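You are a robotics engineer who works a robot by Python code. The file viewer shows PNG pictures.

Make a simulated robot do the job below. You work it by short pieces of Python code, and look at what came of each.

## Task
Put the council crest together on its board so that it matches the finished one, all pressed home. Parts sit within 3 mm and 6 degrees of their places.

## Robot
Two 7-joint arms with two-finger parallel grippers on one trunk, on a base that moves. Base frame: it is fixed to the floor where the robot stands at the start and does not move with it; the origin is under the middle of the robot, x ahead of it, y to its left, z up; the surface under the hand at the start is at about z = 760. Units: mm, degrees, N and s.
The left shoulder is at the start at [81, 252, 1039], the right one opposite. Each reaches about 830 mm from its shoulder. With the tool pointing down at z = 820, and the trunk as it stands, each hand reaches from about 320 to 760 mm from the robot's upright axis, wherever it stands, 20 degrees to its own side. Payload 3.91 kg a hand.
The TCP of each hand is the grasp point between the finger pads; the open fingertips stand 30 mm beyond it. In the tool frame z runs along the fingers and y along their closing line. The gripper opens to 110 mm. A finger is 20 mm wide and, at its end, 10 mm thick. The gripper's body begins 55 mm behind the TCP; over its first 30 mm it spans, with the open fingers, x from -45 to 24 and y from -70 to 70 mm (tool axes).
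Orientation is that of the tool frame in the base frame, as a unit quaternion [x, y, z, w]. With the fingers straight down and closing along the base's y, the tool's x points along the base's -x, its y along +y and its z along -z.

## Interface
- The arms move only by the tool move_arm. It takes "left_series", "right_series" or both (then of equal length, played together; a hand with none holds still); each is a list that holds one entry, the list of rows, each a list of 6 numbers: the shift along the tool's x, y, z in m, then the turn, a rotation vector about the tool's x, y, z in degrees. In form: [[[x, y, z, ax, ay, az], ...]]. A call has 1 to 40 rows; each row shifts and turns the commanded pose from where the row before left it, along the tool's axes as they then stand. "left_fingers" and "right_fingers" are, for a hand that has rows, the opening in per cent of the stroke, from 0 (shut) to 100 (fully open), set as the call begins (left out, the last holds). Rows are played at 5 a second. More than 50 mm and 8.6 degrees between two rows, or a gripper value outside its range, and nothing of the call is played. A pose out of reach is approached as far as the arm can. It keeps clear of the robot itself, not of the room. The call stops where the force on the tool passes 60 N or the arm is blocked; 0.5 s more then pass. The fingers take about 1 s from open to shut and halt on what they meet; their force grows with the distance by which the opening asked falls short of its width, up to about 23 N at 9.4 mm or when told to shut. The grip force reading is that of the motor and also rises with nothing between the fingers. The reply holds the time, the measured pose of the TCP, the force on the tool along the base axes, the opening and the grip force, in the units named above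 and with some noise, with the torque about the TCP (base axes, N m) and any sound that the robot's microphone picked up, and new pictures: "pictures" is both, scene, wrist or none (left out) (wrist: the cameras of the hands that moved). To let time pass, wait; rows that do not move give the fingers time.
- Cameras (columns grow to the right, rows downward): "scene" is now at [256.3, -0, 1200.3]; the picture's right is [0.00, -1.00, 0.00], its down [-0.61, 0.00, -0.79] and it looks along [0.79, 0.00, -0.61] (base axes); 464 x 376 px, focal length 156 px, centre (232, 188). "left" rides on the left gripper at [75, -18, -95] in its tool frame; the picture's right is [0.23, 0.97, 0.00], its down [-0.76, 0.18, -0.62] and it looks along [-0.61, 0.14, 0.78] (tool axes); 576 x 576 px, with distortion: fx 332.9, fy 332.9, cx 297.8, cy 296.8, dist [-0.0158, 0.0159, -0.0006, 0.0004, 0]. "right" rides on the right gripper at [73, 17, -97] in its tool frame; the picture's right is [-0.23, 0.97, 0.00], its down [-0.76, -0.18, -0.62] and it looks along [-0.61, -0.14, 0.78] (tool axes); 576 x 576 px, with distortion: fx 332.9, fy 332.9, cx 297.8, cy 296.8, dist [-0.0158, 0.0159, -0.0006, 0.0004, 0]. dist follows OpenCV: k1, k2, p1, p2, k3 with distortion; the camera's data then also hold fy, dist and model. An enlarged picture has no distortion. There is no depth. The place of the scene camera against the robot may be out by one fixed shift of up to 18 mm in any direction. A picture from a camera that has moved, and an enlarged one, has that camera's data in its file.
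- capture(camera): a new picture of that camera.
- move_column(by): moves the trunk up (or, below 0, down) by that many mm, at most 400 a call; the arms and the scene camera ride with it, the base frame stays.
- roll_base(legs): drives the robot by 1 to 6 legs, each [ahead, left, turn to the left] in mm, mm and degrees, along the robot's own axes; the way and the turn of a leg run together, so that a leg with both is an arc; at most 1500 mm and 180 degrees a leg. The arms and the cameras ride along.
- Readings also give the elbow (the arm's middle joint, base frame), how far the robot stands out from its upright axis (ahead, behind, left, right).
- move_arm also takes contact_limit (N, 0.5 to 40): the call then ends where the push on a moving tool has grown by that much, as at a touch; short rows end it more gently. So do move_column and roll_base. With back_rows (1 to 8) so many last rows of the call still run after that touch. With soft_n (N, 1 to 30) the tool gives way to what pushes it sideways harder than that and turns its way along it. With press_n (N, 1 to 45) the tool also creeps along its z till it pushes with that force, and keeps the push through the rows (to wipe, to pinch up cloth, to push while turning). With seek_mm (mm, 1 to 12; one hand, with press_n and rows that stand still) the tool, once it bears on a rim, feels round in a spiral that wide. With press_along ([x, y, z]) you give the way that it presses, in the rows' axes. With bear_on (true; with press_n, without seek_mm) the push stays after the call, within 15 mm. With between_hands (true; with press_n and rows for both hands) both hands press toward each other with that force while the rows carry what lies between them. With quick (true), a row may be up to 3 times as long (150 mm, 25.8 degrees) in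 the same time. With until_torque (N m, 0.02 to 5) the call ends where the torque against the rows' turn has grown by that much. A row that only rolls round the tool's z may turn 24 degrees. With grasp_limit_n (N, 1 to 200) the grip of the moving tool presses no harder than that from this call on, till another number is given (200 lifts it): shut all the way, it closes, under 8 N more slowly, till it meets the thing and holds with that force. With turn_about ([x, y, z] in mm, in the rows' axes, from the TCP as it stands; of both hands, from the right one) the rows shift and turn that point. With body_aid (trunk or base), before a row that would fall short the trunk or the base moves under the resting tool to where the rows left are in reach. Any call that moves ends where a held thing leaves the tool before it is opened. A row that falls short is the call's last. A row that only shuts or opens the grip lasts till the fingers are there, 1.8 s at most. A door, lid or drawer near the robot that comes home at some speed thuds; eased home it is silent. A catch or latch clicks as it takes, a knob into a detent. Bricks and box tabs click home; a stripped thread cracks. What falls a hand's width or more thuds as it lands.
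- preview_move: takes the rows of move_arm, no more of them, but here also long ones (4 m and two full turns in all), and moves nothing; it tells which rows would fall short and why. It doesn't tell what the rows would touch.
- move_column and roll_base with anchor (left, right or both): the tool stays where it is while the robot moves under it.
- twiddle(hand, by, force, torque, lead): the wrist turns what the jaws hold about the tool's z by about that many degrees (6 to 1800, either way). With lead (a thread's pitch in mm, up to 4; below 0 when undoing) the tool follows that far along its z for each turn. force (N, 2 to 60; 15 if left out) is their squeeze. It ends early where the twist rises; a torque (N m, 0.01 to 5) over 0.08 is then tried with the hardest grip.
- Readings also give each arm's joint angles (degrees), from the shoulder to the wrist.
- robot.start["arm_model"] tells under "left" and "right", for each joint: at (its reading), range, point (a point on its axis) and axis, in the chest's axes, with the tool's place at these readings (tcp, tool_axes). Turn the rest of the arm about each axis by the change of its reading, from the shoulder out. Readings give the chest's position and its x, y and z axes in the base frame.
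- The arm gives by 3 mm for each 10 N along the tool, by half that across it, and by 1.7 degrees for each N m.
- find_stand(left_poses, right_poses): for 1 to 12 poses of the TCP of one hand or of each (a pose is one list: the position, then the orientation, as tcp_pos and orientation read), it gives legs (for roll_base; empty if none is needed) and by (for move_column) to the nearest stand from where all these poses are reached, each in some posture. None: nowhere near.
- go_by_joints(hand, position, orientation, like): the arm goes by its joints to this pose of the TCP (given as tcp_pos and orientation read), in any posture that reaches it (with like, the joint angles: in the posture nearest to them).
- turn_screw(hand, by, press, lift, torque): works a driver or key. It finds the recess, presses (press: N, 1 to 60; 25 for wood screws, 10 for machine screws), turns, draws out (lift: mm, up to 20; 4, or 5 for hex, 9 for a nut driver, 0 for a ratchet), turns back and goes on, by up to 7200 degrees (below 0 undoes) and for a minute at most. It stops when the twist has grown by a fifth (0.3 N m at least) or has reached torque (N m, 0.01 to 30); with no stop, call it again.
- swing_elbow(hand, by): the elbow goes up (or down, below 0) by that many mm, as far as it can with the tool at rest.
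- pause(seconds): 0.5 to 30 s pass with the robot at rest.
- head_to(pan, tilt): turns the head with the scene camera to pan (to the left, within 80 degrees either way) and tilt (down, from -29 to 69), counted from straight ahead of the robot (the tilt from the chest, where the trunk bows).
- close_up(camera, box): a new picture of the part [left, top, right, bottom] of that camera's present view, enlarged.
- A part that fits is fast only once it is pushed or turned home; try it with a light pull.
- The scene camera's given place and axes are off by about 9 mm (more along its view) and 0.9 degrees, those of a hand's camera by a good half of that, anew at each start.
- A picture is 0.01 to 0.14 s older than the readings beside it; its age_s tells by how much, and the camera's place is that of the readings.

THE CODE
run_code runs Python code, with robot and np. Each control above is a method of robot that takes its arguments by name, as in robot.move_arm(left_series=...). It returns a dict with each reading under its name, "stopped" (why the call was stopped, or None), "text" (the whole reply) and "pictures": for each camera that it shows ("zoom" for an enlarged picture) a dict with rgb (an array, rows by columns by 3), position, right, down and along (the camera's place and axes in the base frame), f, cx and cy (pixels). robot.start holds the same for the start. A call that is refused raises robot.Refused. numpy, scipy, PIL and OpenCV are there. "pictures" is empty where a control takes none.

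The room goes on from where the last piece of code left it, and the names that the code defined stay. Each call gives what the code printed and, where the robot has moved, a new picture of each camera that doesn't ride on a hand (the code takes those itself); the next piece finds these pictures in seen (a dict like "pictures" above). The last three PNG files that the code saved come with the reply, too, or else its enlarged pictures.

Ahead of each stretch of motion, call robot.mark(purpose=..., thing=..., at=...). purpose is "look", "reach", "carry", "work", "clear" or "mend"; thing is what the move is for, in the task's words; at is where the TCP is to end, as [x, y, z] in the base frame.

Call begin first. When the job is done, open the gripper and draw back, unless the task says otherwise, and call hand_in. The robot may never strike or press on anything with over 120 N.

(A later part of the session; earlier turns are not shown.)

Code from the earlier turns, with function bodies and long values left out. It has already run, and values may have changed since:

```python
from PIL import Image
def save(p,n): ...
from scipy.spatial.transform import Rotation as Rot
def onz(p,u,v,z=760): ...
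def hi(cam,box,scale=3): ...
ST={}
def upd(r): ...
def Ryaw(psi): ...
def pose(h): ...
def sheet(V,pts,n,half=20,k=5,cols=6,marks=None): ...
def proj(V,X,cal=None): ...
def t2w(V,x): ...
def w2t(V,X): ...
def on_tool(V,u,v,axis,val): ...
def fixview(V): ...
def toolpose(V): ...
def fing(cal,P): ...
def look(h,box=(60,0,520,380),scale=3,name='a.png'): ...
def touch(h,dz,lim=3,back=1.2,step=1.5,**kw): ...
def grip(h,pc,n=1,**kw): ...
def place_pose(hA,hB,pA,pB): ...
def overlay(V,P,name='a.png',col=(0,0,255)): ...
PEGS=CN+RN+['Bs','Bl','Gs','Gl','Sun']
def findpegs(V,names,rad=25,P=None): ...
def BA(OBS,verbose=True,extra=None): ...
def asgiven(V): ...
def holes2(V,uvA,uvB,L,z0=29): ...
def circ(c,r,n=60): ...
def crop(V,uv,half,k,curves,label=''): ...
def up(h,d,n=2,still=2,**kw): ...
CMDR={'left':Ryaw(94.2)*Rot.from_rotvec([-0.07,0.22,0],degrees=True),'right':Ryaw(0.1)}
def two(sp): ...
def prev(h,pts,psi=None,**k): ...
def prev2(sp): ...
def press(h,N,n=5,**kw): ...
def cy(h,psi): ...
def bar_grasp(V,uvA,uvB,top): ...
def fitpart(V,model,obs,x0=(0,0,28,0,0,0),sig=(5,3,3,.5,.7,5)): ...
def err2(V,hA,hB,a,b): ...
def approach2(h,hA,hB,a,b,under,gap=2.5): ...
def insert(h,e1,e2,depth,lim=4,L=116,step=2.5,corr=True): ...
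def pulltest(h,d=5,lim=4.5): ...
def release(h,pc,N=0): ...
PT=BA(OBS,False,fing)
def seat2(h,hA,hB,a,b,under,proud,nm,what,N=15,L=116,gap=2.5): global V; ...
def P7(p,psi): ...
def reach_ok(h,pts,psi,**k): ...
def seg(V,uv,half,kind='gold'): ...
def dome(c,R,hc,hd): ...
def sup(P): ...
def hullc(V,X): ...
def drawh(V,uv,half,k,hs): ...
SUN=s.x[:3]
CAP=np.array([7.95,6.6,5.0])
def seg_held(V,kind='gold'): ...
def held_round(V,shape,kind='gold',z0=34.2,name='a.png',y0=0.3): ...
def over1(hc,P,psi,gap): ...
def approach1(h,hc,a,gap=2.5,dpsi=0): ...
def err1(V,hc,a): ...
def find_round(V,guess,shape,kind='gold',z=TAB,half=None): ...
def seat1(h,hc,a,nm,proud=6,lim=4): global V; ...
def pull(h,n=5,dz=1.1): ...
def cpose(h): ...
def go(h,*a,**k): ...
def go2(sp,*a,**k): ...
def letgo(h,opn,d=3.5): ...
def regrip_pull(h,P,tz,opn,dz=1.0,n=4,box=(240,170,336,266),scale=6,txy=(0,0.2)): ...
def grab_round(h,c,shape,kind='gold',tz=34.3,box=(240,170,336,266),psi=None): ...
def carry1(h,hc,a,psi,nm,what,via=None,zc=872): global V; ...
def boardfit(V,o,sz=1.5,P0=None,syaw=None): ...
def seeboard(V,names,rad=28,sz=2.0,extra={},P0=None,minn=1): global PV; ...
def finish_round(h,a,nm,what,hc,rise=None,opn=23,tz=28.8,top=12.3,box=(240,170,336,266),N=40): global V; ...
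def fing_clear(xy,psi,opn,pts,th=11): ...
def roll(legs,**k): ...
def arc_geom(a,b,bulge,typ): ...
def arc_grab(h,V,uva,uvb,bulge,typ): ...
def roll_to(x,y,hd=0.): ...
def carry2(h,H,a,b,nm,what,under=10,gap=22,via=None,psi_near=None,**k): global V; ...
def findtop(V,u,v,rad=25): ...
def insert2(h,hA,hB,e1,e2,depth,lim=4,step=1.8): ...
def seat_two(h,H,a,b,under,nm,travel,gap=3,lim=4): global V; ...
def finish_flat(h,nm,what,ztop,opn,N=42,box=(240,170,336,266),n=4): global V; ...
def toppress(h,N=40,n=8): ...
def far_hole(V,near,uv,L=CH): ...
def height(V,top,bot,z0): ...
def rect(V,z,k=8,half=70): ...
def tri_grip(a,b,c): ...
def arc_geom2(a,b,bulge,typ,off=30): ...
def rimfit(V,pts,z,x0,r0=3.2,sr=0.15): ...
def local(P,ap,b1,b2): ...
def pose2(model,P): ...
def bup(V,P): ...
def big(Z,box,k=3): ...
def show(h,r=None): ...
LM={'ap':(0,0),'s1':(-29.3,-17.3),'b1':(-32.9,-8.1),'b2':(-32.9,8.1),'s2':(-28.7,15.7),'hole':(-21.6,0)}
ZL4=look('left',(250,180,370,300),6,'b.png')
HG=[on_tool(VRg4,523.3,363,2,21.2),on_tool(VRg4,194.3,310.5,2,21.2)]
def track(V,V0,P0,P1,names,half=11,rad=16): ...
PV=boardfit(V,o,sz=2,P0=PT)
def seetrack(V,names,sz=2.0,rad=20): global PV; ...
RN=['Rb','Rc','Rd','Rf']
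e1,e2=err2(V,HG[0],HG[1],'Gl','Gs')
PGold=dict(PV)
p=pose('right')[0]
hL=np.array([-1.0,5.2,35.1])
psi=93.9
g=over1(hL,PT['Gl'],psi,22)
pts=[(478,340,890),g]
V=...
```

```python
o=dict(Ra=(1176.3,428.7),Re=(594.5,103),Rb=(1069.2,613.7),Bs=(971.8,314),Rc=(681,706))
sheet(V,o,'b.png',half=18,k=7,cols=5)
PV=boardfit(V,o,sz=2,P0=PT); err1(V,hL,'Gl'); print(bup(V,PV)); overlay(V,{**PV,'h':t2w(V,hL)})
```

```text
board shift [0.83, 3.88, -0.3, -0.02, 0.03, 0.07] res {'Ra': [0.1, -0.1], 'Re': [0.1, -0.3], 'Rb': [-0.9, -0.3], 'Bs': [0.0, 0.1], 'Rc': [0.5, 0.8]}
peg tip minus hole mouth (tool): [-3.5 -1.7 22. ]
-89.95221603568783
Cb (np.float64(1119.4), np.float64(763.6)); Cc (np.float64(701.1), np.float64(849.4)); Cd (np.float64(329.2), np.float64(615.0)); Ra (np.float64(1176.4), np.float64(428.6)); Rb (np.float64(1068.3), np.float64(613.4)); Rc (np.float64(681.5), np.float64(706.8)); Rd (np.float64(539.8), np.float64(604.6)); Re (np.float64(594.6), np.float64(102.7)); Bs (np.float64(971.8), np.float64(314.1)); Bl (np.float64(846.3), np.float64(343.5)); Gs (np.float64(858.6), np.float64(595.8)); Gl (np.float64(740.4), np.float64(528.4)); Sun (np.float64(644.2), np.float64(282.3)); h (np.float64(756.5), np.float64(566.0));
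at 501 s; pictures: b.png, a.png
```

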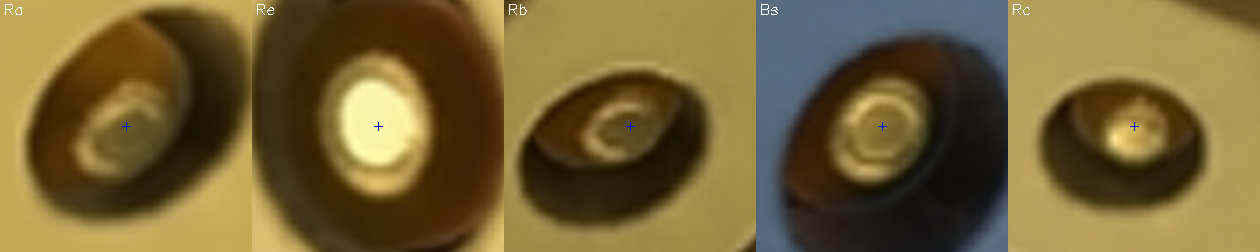

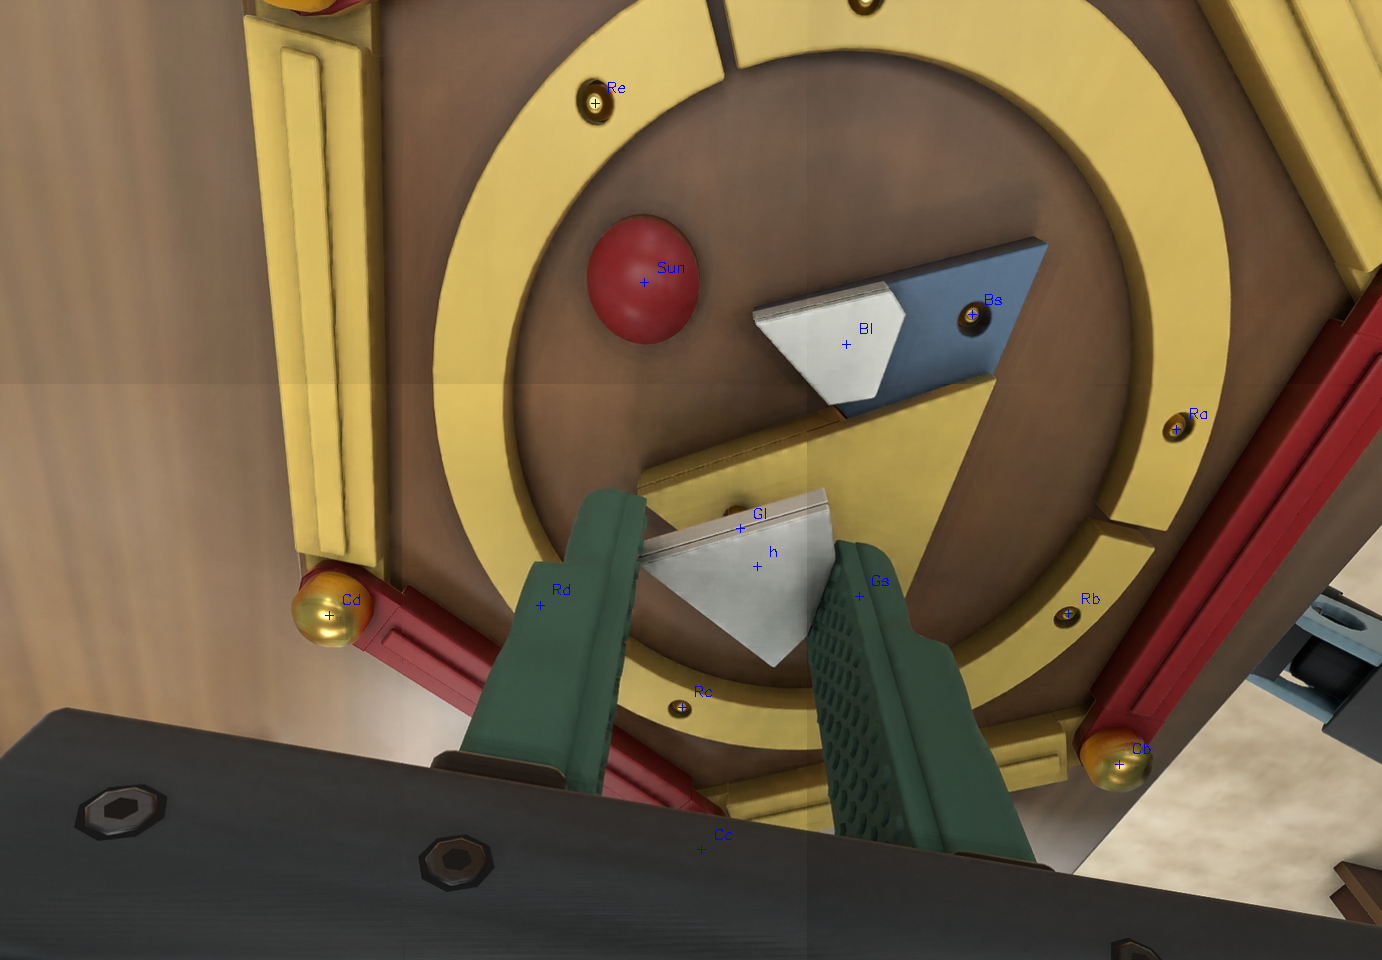

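```python
o=dict(Ra=(1176.0,429.2),Re=(594.3,102.8),Rb=(1068.8,613.7),Bs=(971.8,314.4),Rc=(681.3,706.3))
PV=boardfit(V,o,sz=2,P0=PV); REF=(V,dict(PV)); RN=list(o)
approach1('left',hL,'Gl',3,dpsi=0.5)
V=look('left',(0,0,576,400),2.4); seetrack(V,RN,rad=26); e=err1(V,hL,'Gl'); print(bup(V,PV))
if np.hypot(*e[:2])<2.5:
    insert('left',e,e,e[2]+9,lim=3,L=0,step=1.5)
    V=look('left',(0,0,576,400),2.4); seetrack(V,RN,sz=3,rad=26); e=err1(V,hL,'Gl')
ZL5=look('left',(250,180,370,300),6,'b.png')
```

```text
board shift [0.02, 0.04, 0.02, -0.02, 0.02, -0.02] res {'Ra': [0.3, -0.3], 'Re': [0.2, 0.0], 'Rb': [-0.6, -0.1], 'Bs': [-0.1, -0.1], 'Rc': [0.0, 0.5]}
left t 502.7 p [485.9 255.4 833. ] yaw 94.13 tilt [0.07, 0.25] F [0.6, -0.9, 0.2] M [0.0, -0.03, 0.01] open 32.6 grip 23.3 q [115.7, 14.6, -83.8, 96.6, -97.0, 94.8, -4.5] stopped: None
board shift [0.03, -1.4, 1.2, 0.01, 0.01, 0.01] res {'Ra': [0.2, -0.2], 'Re': [-0.0, 0.1], 'Rb': [-0.4, -0.0], 'Bs': [0.1, 0.1], 'Rc': [-0.0, -0.0]}
peg tip minus hole mouth (tool): [0.3 0.6 2.3]
-90.44845480444776
left t 504.7 p [486.3 255.9 826.7] yaw 94.13 tilt [-0.01, 0.16] F [0.4, -0.1, 0.3] M [0.01, -0.02, 0.01] open 32.6 grip 22.8 q [115.2, 14.6, -84.2, 96.6, -97.6, 94.3, -4.5] stopped: stopped in row 8 (left hand): the force on the tool changed by as much as was asked; the commanded pose now lies on the row's line, as far along as the tool got
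   sank 6.3
board shift [0.86, 0.74, -0.29, 0.03, 0.01, -0.01] res {'Ra': [0.2, -0.0], 'Re': [-0.2, 0.1], 'Rb': [-0.3, -0.2], 'Bs': [0.4, 0.2], 'Rc': [-0.1, -0.1]}
peg tip minus hole mouth (tool): [ 0.2  0.1 -3.7]
at 505 s; pictures: scene, a.png, b.png
```

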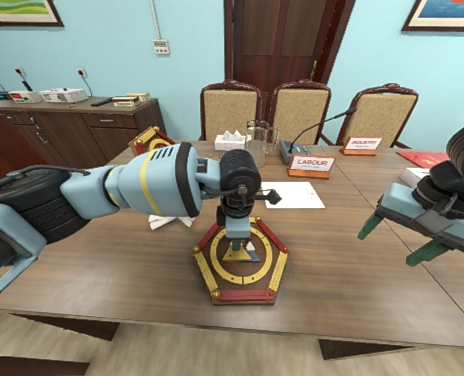

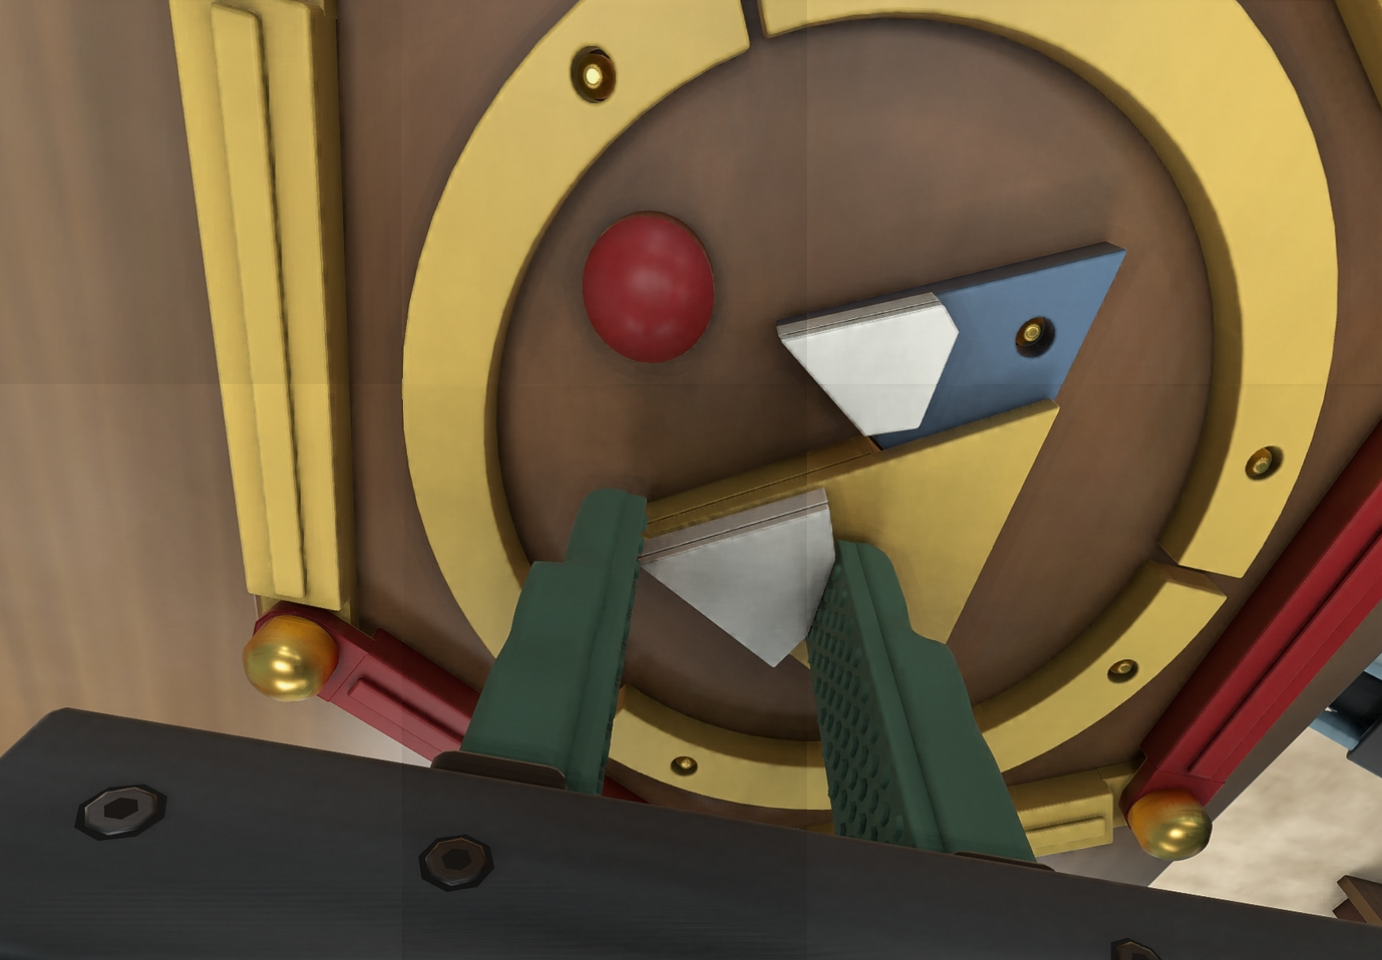

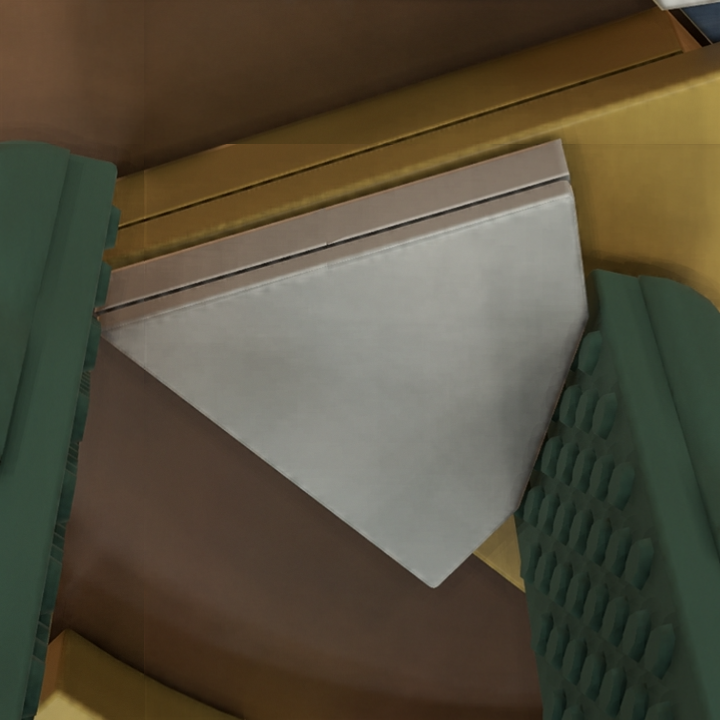

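```python
robot.mark(purpose='work',thing='press the large snow cap home',at=(pose('left')[0]-[0,0,1.6]).tolist())
r=press('left',15,6)
V=look('left',(0,0,576,400),2.4); seetrack(V,RN,sz=3,rad=26); e=err1(V,hL,'Gl')
ZL6=look('left',(250,180,370,300),6,None); Image.fromarray(np.hstack([ZL5['rgb'],ZL6['rgb']])).save('b.png')
```

```text
left t 506.1 p [484.8 255.1 825.8] yaw 94.13 tilt [0.14, 0.65] F [0.4, 0.3, 13.7] M [-0.04, 0.06, 0.01] open 32.6 grip 23.2 q [115.0, 14.7, -84.2, 96.6, -97.8, 94.0, -4.6] stopped: None
   HEARD snap
board shift [-1.73, -0.76, 0.37, -0.01, 0.01, -0.03] res {'Ra': [-0.1, -0.1], 'Re': [0.0, 0.1], 'Rb': [-0.1, 0.0], 'Bs': [0.2, -0.1], 'Rc': [-0.1, 0.2]}
peg tip minus hole mouth (tool): [-0.1  0.4 -5. ]
at 506 s; pictures: scene, a.png, b.png
```

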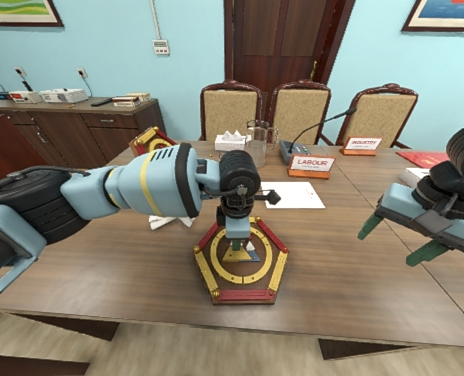

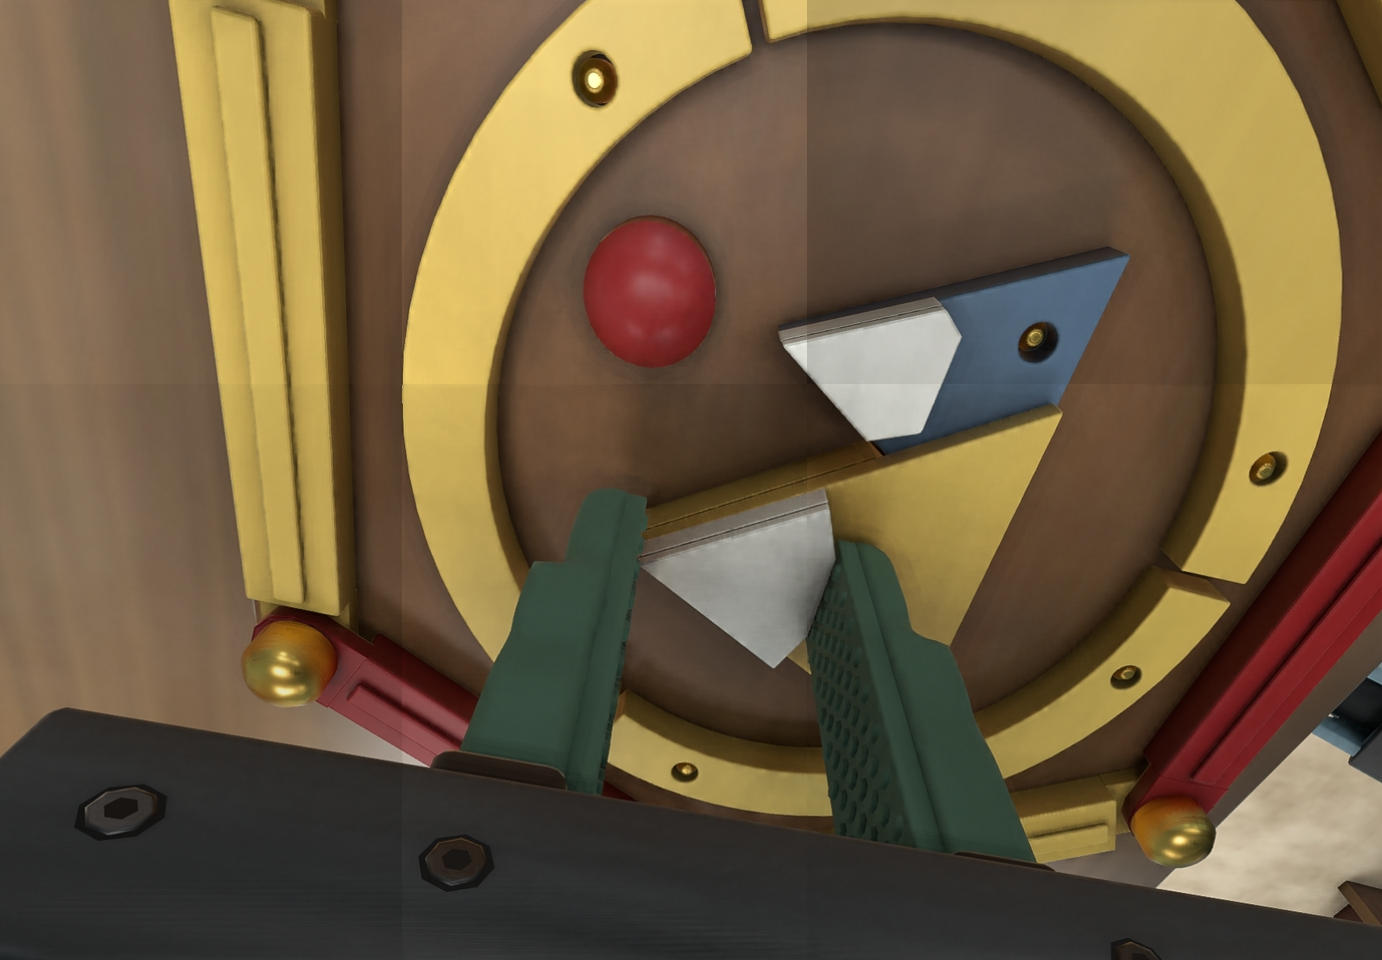

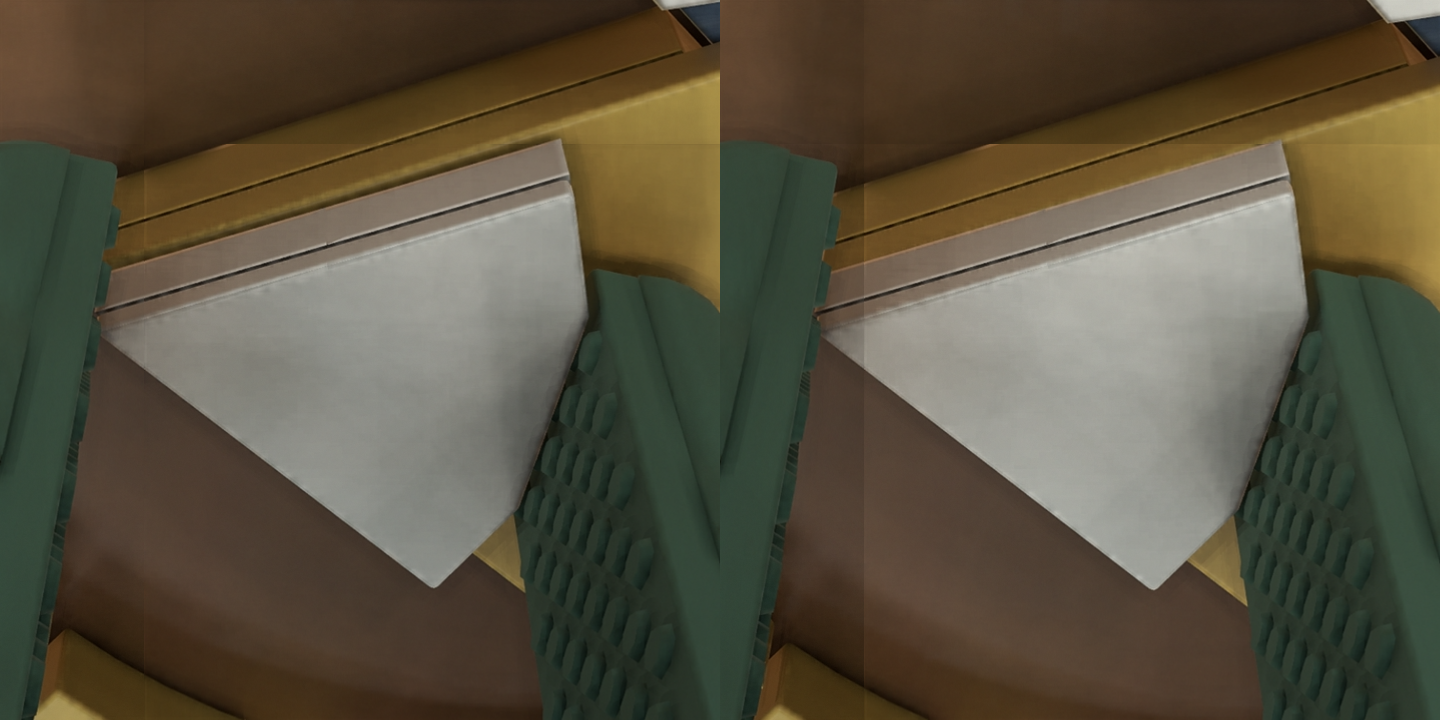

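```python
robot.mark(purpose='work',thing='light pull on the large snow cap',at=pose('left')[0].tolist())
r=up('left',6.3,5,4)
V=look('left',(0,0,576,400),2.4); seetrack(V,RN,sz=3,rad=26); e=err1(V,hL,'Gl')
ZL7=look('left',(250,180,370,300),6,None); Image.fromarray(np.hstack([ZL6['rgb'],ZL7['rgb']])).save('b.png')
```

```text
left t 508.0 p [484.8 254.9 825.8] yaw 94.30 tilt [0.08, 0.08] F [0.1, 0.1, 0.9] M [-0.06, 0.05, 0.07] open 32.6 grip 23.2 q [115.1, 14.4, -84.3, 96.5, -97.8, 94.4, -4.4] stopped: None
   mean F [0.25, 0.27, 0.79]
board shift [-0.03, 0.07, -0.01, 0.01, 0.0, 0.08] res {'Ra': [0.0, 0.0], 'Re': [-0.1, 0.1], 'Rb': [-0.1, -0.1], 'Bs': [0.2, 0.0], 'Rc': [-0.0, -0.1]}
peg tip minus hole mouth (tool): [-0.2  0.4 -5. ]
at 508 s; pictures: scene, a.png, b.png
```

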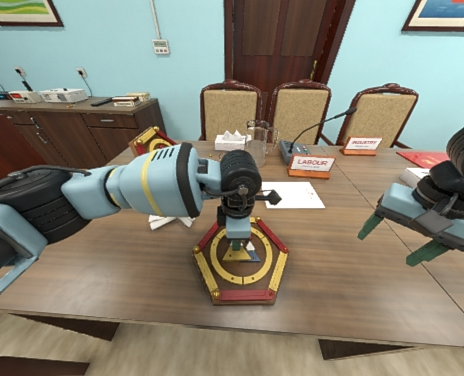

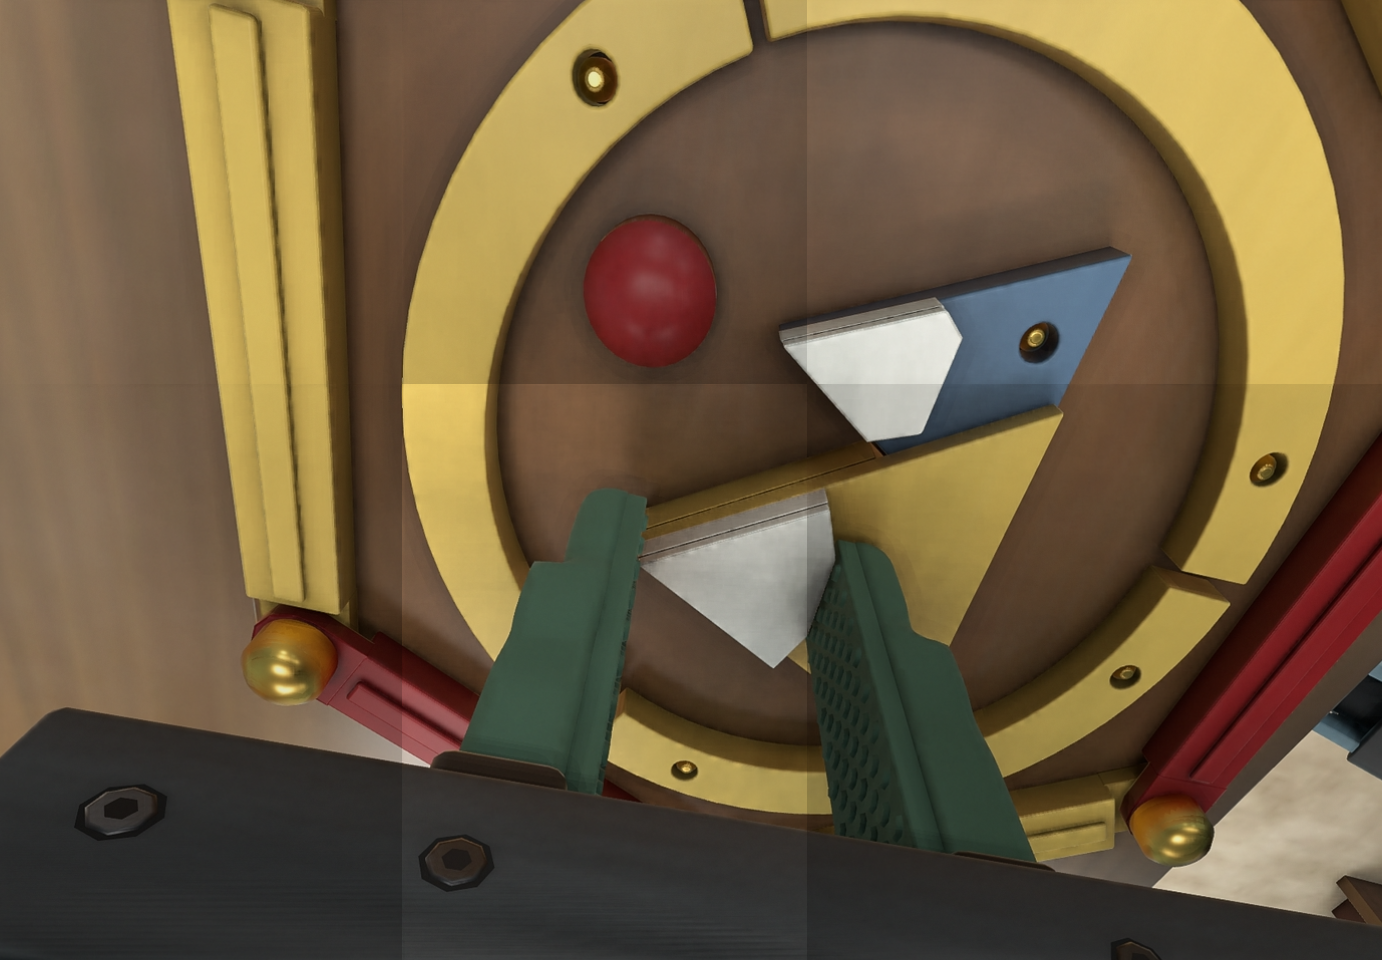

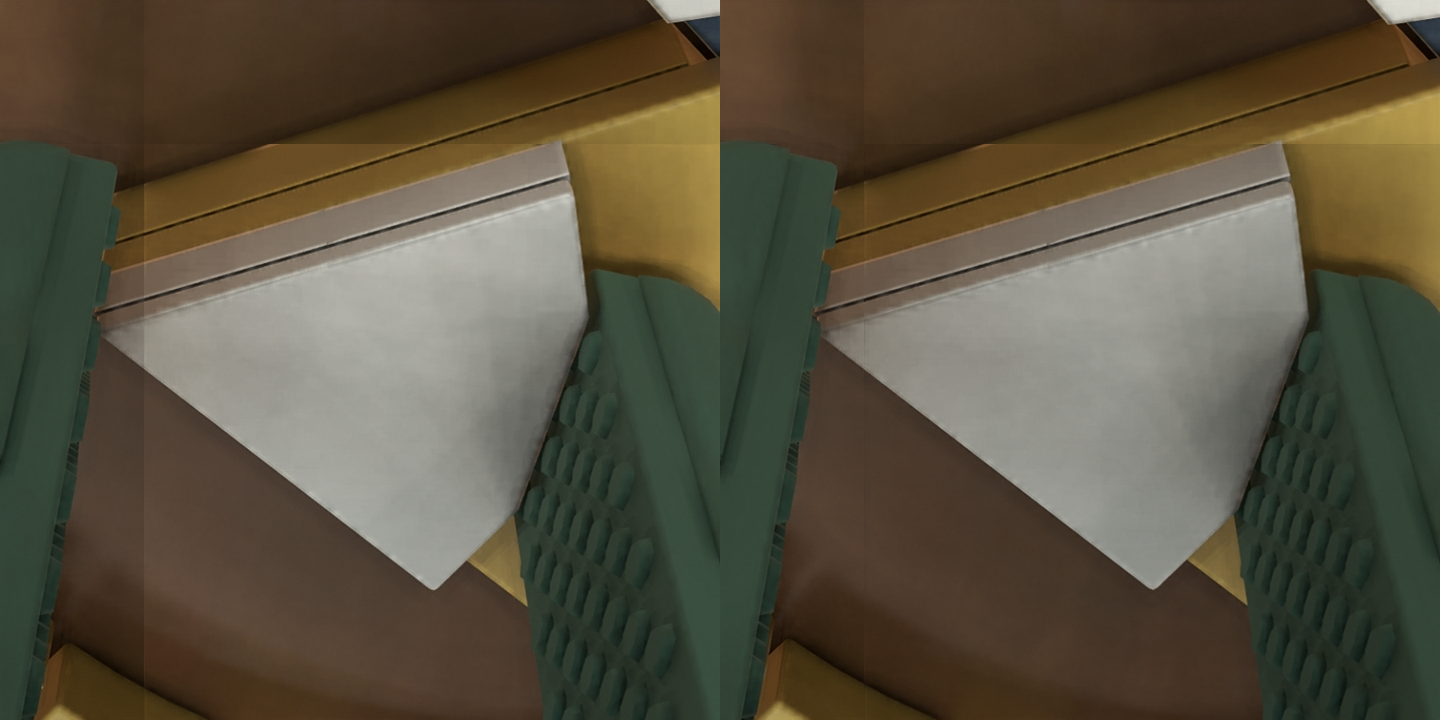

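```python
r=up('left',1.6,2,4); F=ST['left_mean force'][2]
V=look('left',(0,0,576,400),2.4); seetrack(V,RN,sz=3,rad=26); e=err1(V,hL,'Gl')
if F<-1.8 and e[2]<-4.6:
    print('HELD')
    robot.mark(purpose='clear',thing='large snow cap',at=[440,500,910])
    letgo('left',37,1.4)
    ZL8=look('left',(250,180,370,300),6,'b.png')
```

```text
left t 509.3 p [484.8 254.8 825.8] yaw 94.30 tilt [-0.16, -0.01] F [0.3, -0.4, -2.8] M [-0.02, 0.16, 0.05] open 32.5 grip 23.1 q [115.1, 14.3, -84.3, 96.3, -97.6, 94.5, -4.5] stopped: None
   mean F [0.4, 0.07, -2.75]
board shift [-0.06, -0.06, -0.02, 0.0, 0.01, -0.01] res {'Ra': [-0.1, -0.1], 'Re': [-0.1, 0.1], 'Rb': [-0.0, -0.2], 'Bs': [0.3, 0.1], 'Rc': [-0.2, 0.1]}
peg tip minus hole mouth (tool): [-0.2  0.3 -5. ]
HELD
left t 510.3 p [484.8 254.8 825.9] yaw 94.30 tilt [-0.16, -0.01] F [0.5, -0.1, -0.4] M [0.04, -0.02, 0.02] open 40.0 grip 0.1 q [115.1, 14.3, -84.2, 96.3, -97.6, 94.5, -4.5] stopped: None
at 510 s; pictures: scene, a.png, b.png
```

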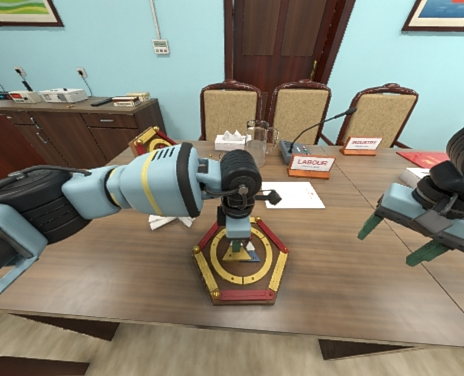

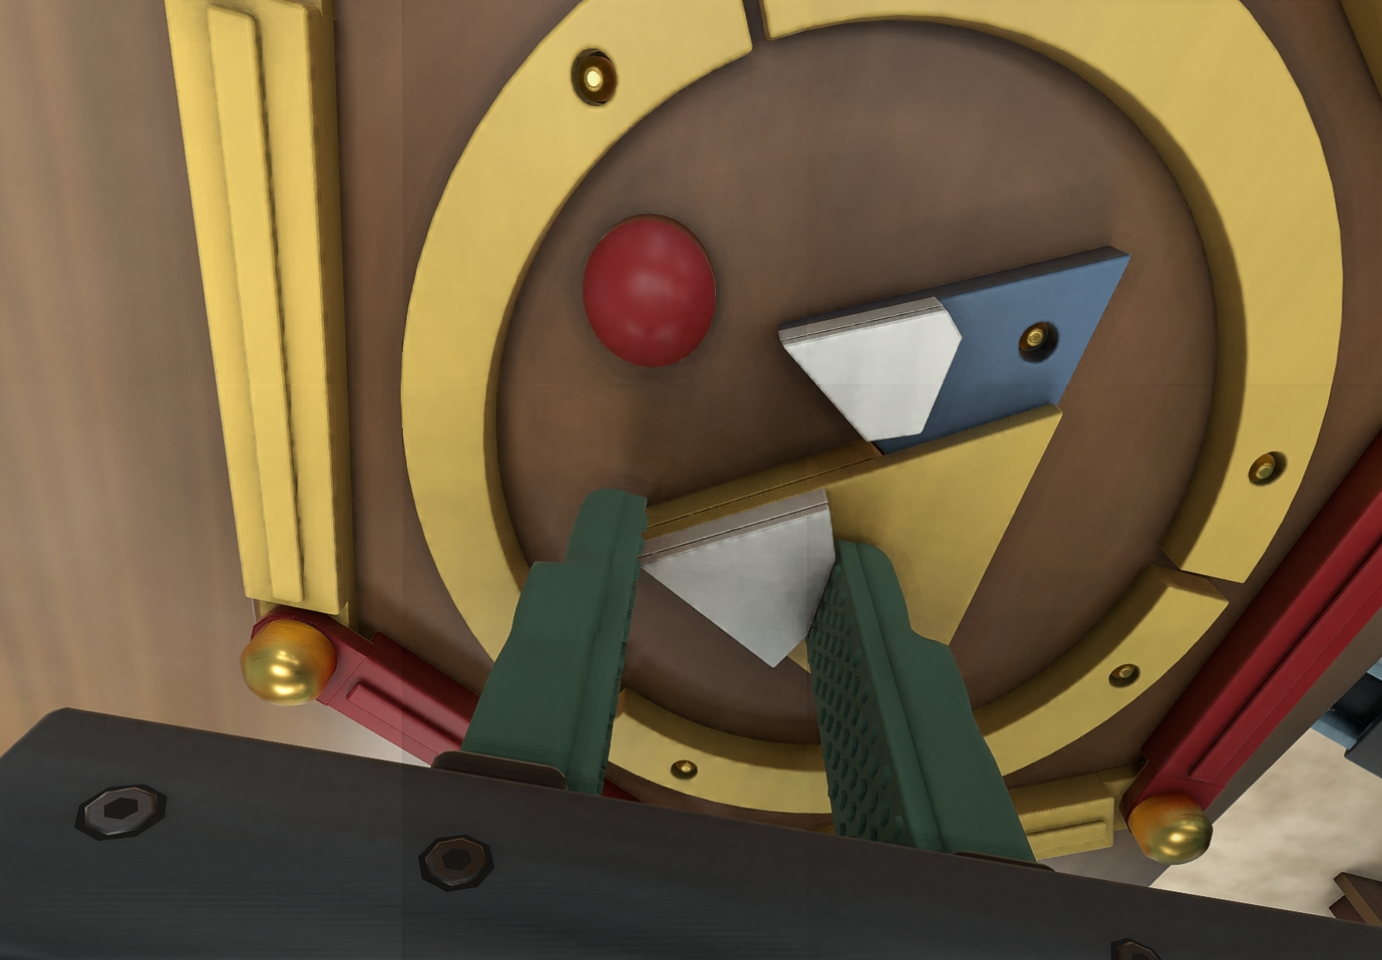

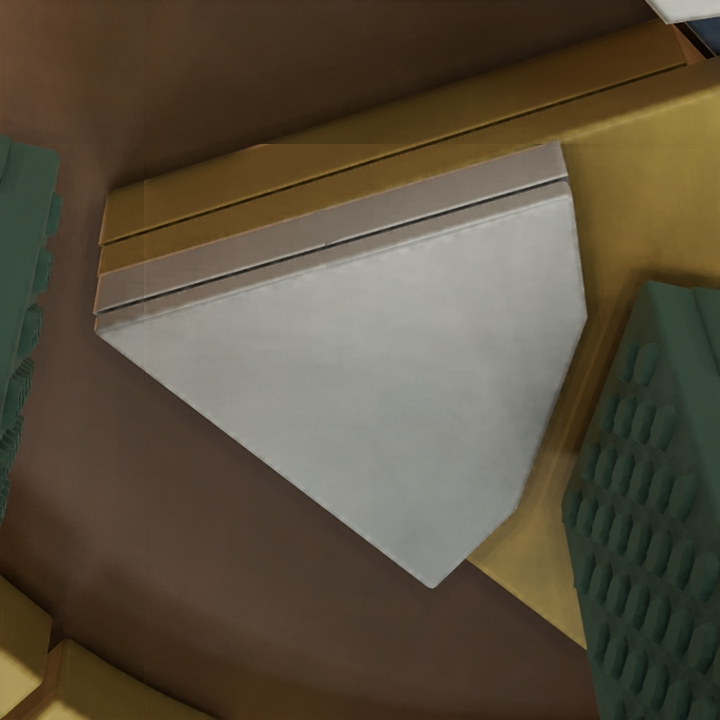

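```python
PT.update({k:PV[k] for k in PEGS})
def Pt(p,psi,tilt=0): return [float(v) for v in list(p)+list((Ryaw(psi)*Rot.from_euler('y',-tilt,degrees=True)).as_quat())]
print((Ryaw(0)*Rot.from_euler('y',-30,degrees=True)).apply([0,0,1]))
for h in('left','right'):
    for c in((964,389,792),(1017,410,792)):
        for psi,tilt in((0,0),(-90,0),(0,15),(0,30),(0,45)):
            print(h,c,psi,tilt,robot.find_stand(**{h+'_poses':[Pt(c,psi,tilt)]})['text'].replace('\n',' '))
```

```text
[ 0.5  0.  -0.9]
left (964, 389, 792) 0 0 legs: [[225.0, 0.0, 0.0], [0.0, 0.0, -30.0]] by: 100.0
left (964, 389, 792) -90 0 legs: [[225.0, 0.0, 0.0], [0.0, 0.0, -30.0]] by: 100.0
left (964, 389, 792) 0 15 legs: [[225.0, -75.0, 0.0], [0.0, 0.0, -15.0]] by: 0.0
left (964, 389, 792) 0 30 legs: [[225.0, 0.0, 0.0], [0.0, 0.0, -15.0]] by: 0.0
left (964, 389, 792) 0 45 legs: [[150.0, -75.0, 0.0], [0.0, 0.0, -15.0]] by: -100.0
left (1017, 410, 792) 0 0 legs: None by: None
left (1017, 410, 792) -90 0 legs: None by: None
left (1017, 410, 792) 0 15 legs: [[225.0, 0.0, 0.0], [0.0, 0.0, -30.0]] by: 100.0
left (1017, 410, 792) 0 30 legs: [[225.0, -75.0, 0.0], [0.0, 0.0, -15.0]] by: 0.0
left (1017, 410, 792) 0 45 legs: [[225.0, -75.0, 0.0], [0.0, 0.0, -15.0]] by: 0.0
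right (964, 389, 792) 0 0 legs: [[225.0, 300.0, 0.0], [0.0, 0.0, 30.0]] by: 100.0
right (964, 389, 792) -90 0 legs: [[225.0, 300.0, 0.0], [0.0, 0.0, 30.0]] by: 100.0
right (964, 389, 792) 0 15 legs: [[225.0, 300.0, 0.0], [0.0, 0.0, 30.0]] by: 100.0
right (964, 389, 792) 0 30 legs: [[225.0, 300.0, 0.0], [0.0, 0.0, 15.0]] by: 0.0
right (964, 389, 792) 0 45 legs: [[225.0, 150.0, 0.0], [0.0, 0.0, 15.0]] by: 0.0
right (1017, 410, 792) 0 0 legs: None by: None
right (1017, 410, 792) -90 0 legs: None by: None
right (1017, 410, 792) 0 15 legs: [[225.0, 300.0, 0.0], [0.0, 0.0, 30.0]] by: 100.0
right (1017, 410, 792) 0 30 legs: [[225.0, 300.0, 0.0], [0.0, 0.0, 30.0]] by: 100.0
right (1017, 410, 792) 0 45 legs: [[225.0, 300.0, 0.0], [0.0, 0.0, 15.0]] by: 0.0
at 510 s; pictures: scene
```

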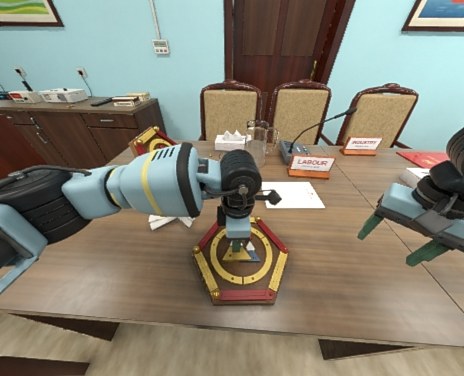

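```python
p=pose('left')[0]
pts=[(p[0],p[1],868),(p[0]-14,p[1]+70,905),(430,470,935)]
robot.mark(purpose='clear',thing='large snow cap',at=list(pts[-1]))
if reach_ok('left',pts,20,rot_span=(0.15,1)): go('left',pts,20,rot_span=(0.15,1),fingers=None)
VB10=hi('scene',(182,205,296,312),6); save(VB10,'a.png')
VF=hi('scene',(120,110,300,205),6); save(VF,'b.png')
```

```text
left t 513.8 p [430.1 471.8 935.1] yaw 20.04 tilt [0.27, -0.19] F [-0.3, 0.1, -0.1] M [0.03, 0.01, 0.02] open 40.0 grip 0.2 q [123.0, 52.3, -73.9, 123.4, -81.6, 103.1, -87.9] stopped: None
at 514 s; pictures: scene, a.png, b.png
```

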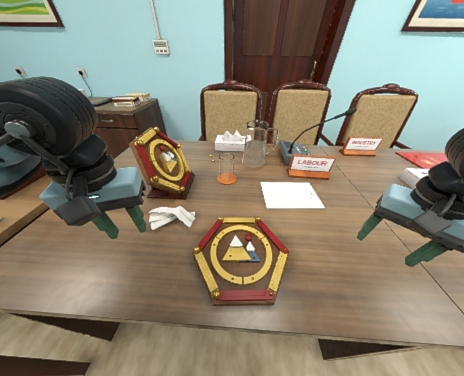

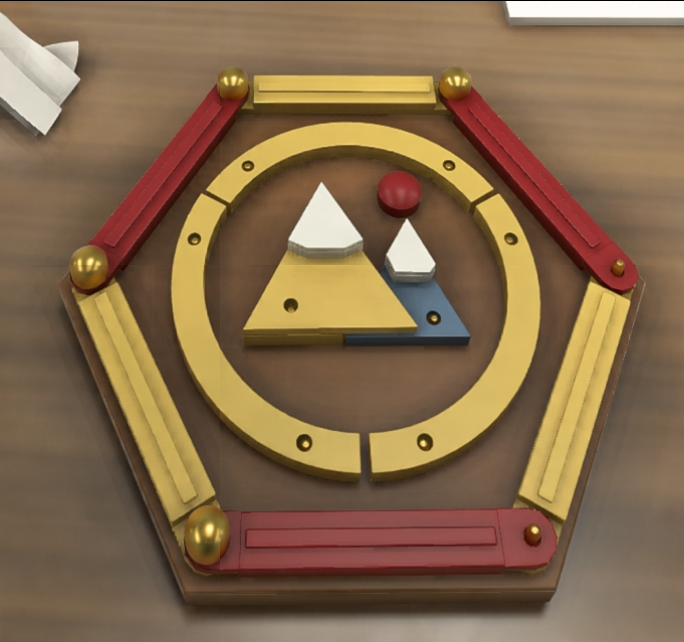

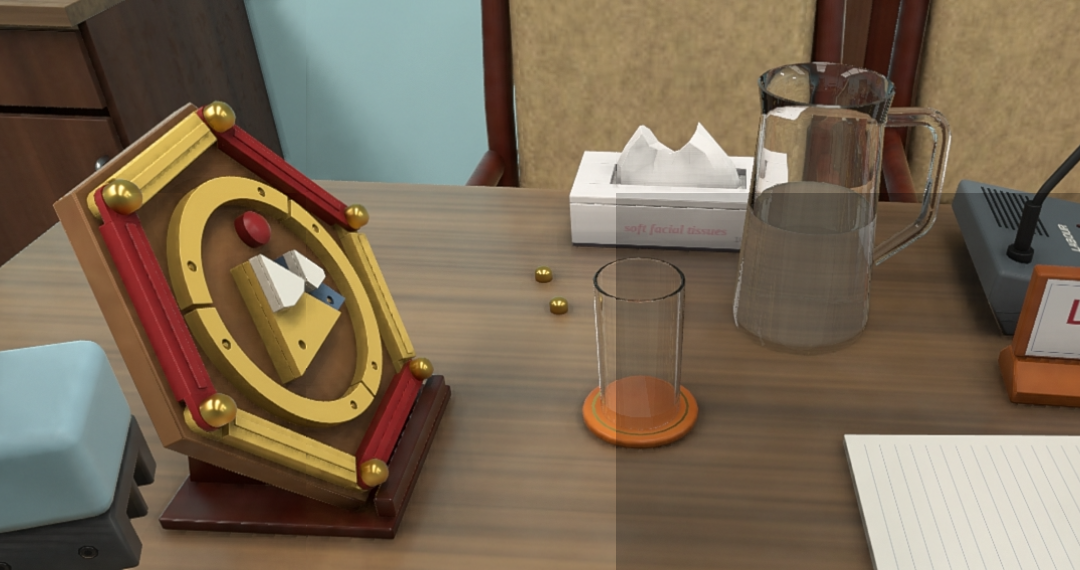

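```python
VE=hi('scene',(0,90,170,376),3.5); save(VE,'a.png')
print('caps',onz(VF,543.5,275,763.6),onz(VF,559,306,763.6))
print('glass',onz(VF,640,420,757.6),onz(VF,583,418,757.6),onz(VF,699,418,757.6),height(VF,(640,279),(640,415),757.6))
print('jug',onz(VF,802,318,757.6),onz(VF,735,318,757.6),height(VF,(827,82),(802,318),757.6))
print('tissue',onz(VF,572,246,757.6),height(VF,(570,196),(572,246),757.6))
print('stand',onz(VF,160,529,757.6),onz(VF,395,538,757.6),onz(VF,452,395,757.6))
print(ST['chest position'],ST['chest axes'],ST['left_elbow'],ST['right_elbow'],ST['trunk travel left (down, up)'],ST['stands out'])
print(seen['scene']['position'])
```

```text
caps [1015.   409.6  763.6] [961.4 387.4 763.6]
glass [811.6 305.  757.6] [810.9 347.6 757.6] [817.5 261.2 757.6] 114.04193226610903
jug [968.7 176.3 757.6] [963.9 234.6 757.6] 198.95022424543936
tissue [1085.8  393.4  757.6] 51.070341425268
stand [672.9 602.8 757.6] [675.5 451.  757.6] [832.3 451.4 757.6]
[66.0, 247.4, 1054.1] [[0.8349, -0.0002, -0.5503], [0.0003, 1.0, 0.0], [0.5503, -0.0002, 0.8349]] [309.1, 747.9, 1049.7] [256.4, -289.0, 1038.9] [-302.0, 212.0] [492.0, 315.0, 568.0, 609.0]
[ 255.   253.  1198.4]
at 514 s; pictures: a.png
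```

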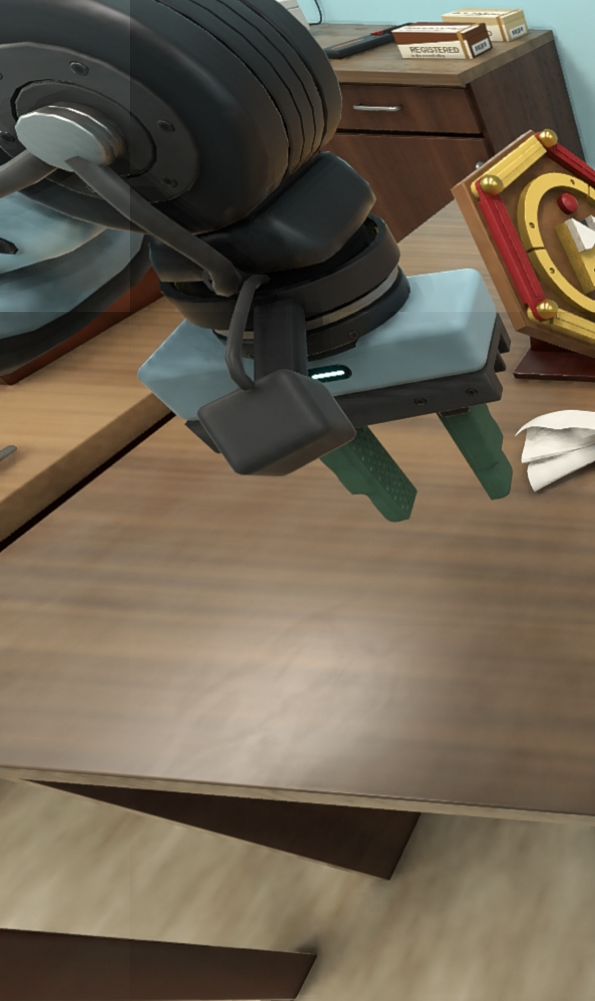

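```python
print(CAP,SUN)
print('leg panels',onz(VE,389,879,0),onz(VE,316,955,0),'other table',onz(VE,0,550,757.6),onz(VE,175,412,757.6))
c1=(961.4,387.4,792); c2=(1015,409.6,792)
for t in (15,25,35,45):
    for a,b,n in((c2,c1,'L far,R near'),(c1,c2,'L near,R far')):
        print(t,n,robot.find_stand(left_poses=[Pt(a,-15,t)],right_poses=[Pt(b,20,t)])['text'].replace('\n',' '))
for t in (10,15,20,25):
    print(t,'L both',robot.find_stand(left_poses=[Pt(c1,0,t),Pt(c2,0,t)])['text'].replace('\n',' '))
```

```text
[8.  6.6 5. ] [10.4  7.5  0.8]
leg panels [333.2 892.6   0. ] [252.7 945.7   0. ] other table [450.6 916.8 757.6] [600.9 918.4 757.6]
15 L far,R near legs: None by: None
15 L near,R far legs: None by: None
25 L far,R near legs: None by: None
25 L near,R far legs: None by: None
35 L far,R near legs: None by: None
35 L near,R far legs: None by: None
45 L far,R near legs: [[225.0, 75.0, 0.0]] by: 0.0
45 L near,R far legs: None by: None
10 L both legs: [[225.0, 0.0, 0.0], [0.0, 0.0, -30.0]] by: 100.0
15 L both legs: [[225.0, 0.0, 0.0], [0.0, 0.0, -30.0]] by: 100.0
20 L both legs: [[225.0, 0.0, 0.0], [0.0, 0.0, -30.0]] by: 100.0
25 L both legs: [[225.0, -75.0, 0.0], [0.0, 0.0, -15.0]] by: 0.0
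at 514 s; pictures: scene
```

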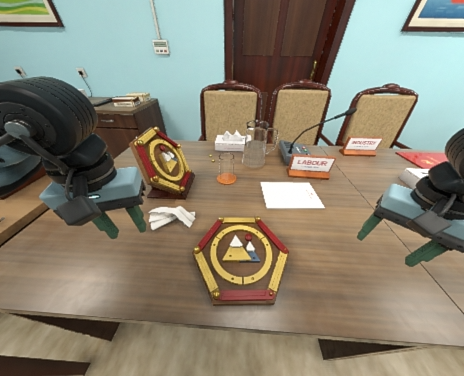

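```python
robot.mark(purpose='reach',thing='far gold cap',at=[1015,410,792])
r=upd(robot.move_column(by=100))
for h in('left','right'): CMDR[h]=pose(h)[1]; show(h,r)
print(ST['chest position'],ST['chest axes'],ST['left_elbow'],ST['right_elbow'],ST['stands out'])
print(robot.find_stand(left_poses=[Pt(c1,0,10),Pt(c2,0,10)])['text'])
```

```text
left t 515.6 p [ 432.   471.  1033.6] yaw 20.17 tilt [0.13, -0.09] F [0.6, 0.2, 0.4] M [0.0, 0.0, 0.01] open 40.0 grip 0.0 q [102.2, 46.4, -56.5, 119.3, -87.5, 114.7, -89.2] stopped: None
right t 515.6 p [ 440.4  -50.7 1004. ] yaw -39.99 tilt [0.18, -0.19] F [-0.7, -0.4, 0.8] M [0.01, -0.03, -0.02] open 70.2 grip 0.1 q [95.0, 57.5, -53.0, 118.1, -91.7, 111.8, -83.6] stopped: None
[48.3, 247.4, 1147.3] [[0.8943, -0.0002, -0.4475], [0.0002, 1.0, 0.0], [0.4475, -0.0001, 0.8943]] [309.7, 722.2, 1095.5] [259.7, -270.1, 1086.4] [492.0, 290.0, 552.0, 598.0]
legs: [[225.0, 0.0, 0.0], [0.0, 0.0, -30.0]]
by: 0.0
at 516 s; pictures: scene
```

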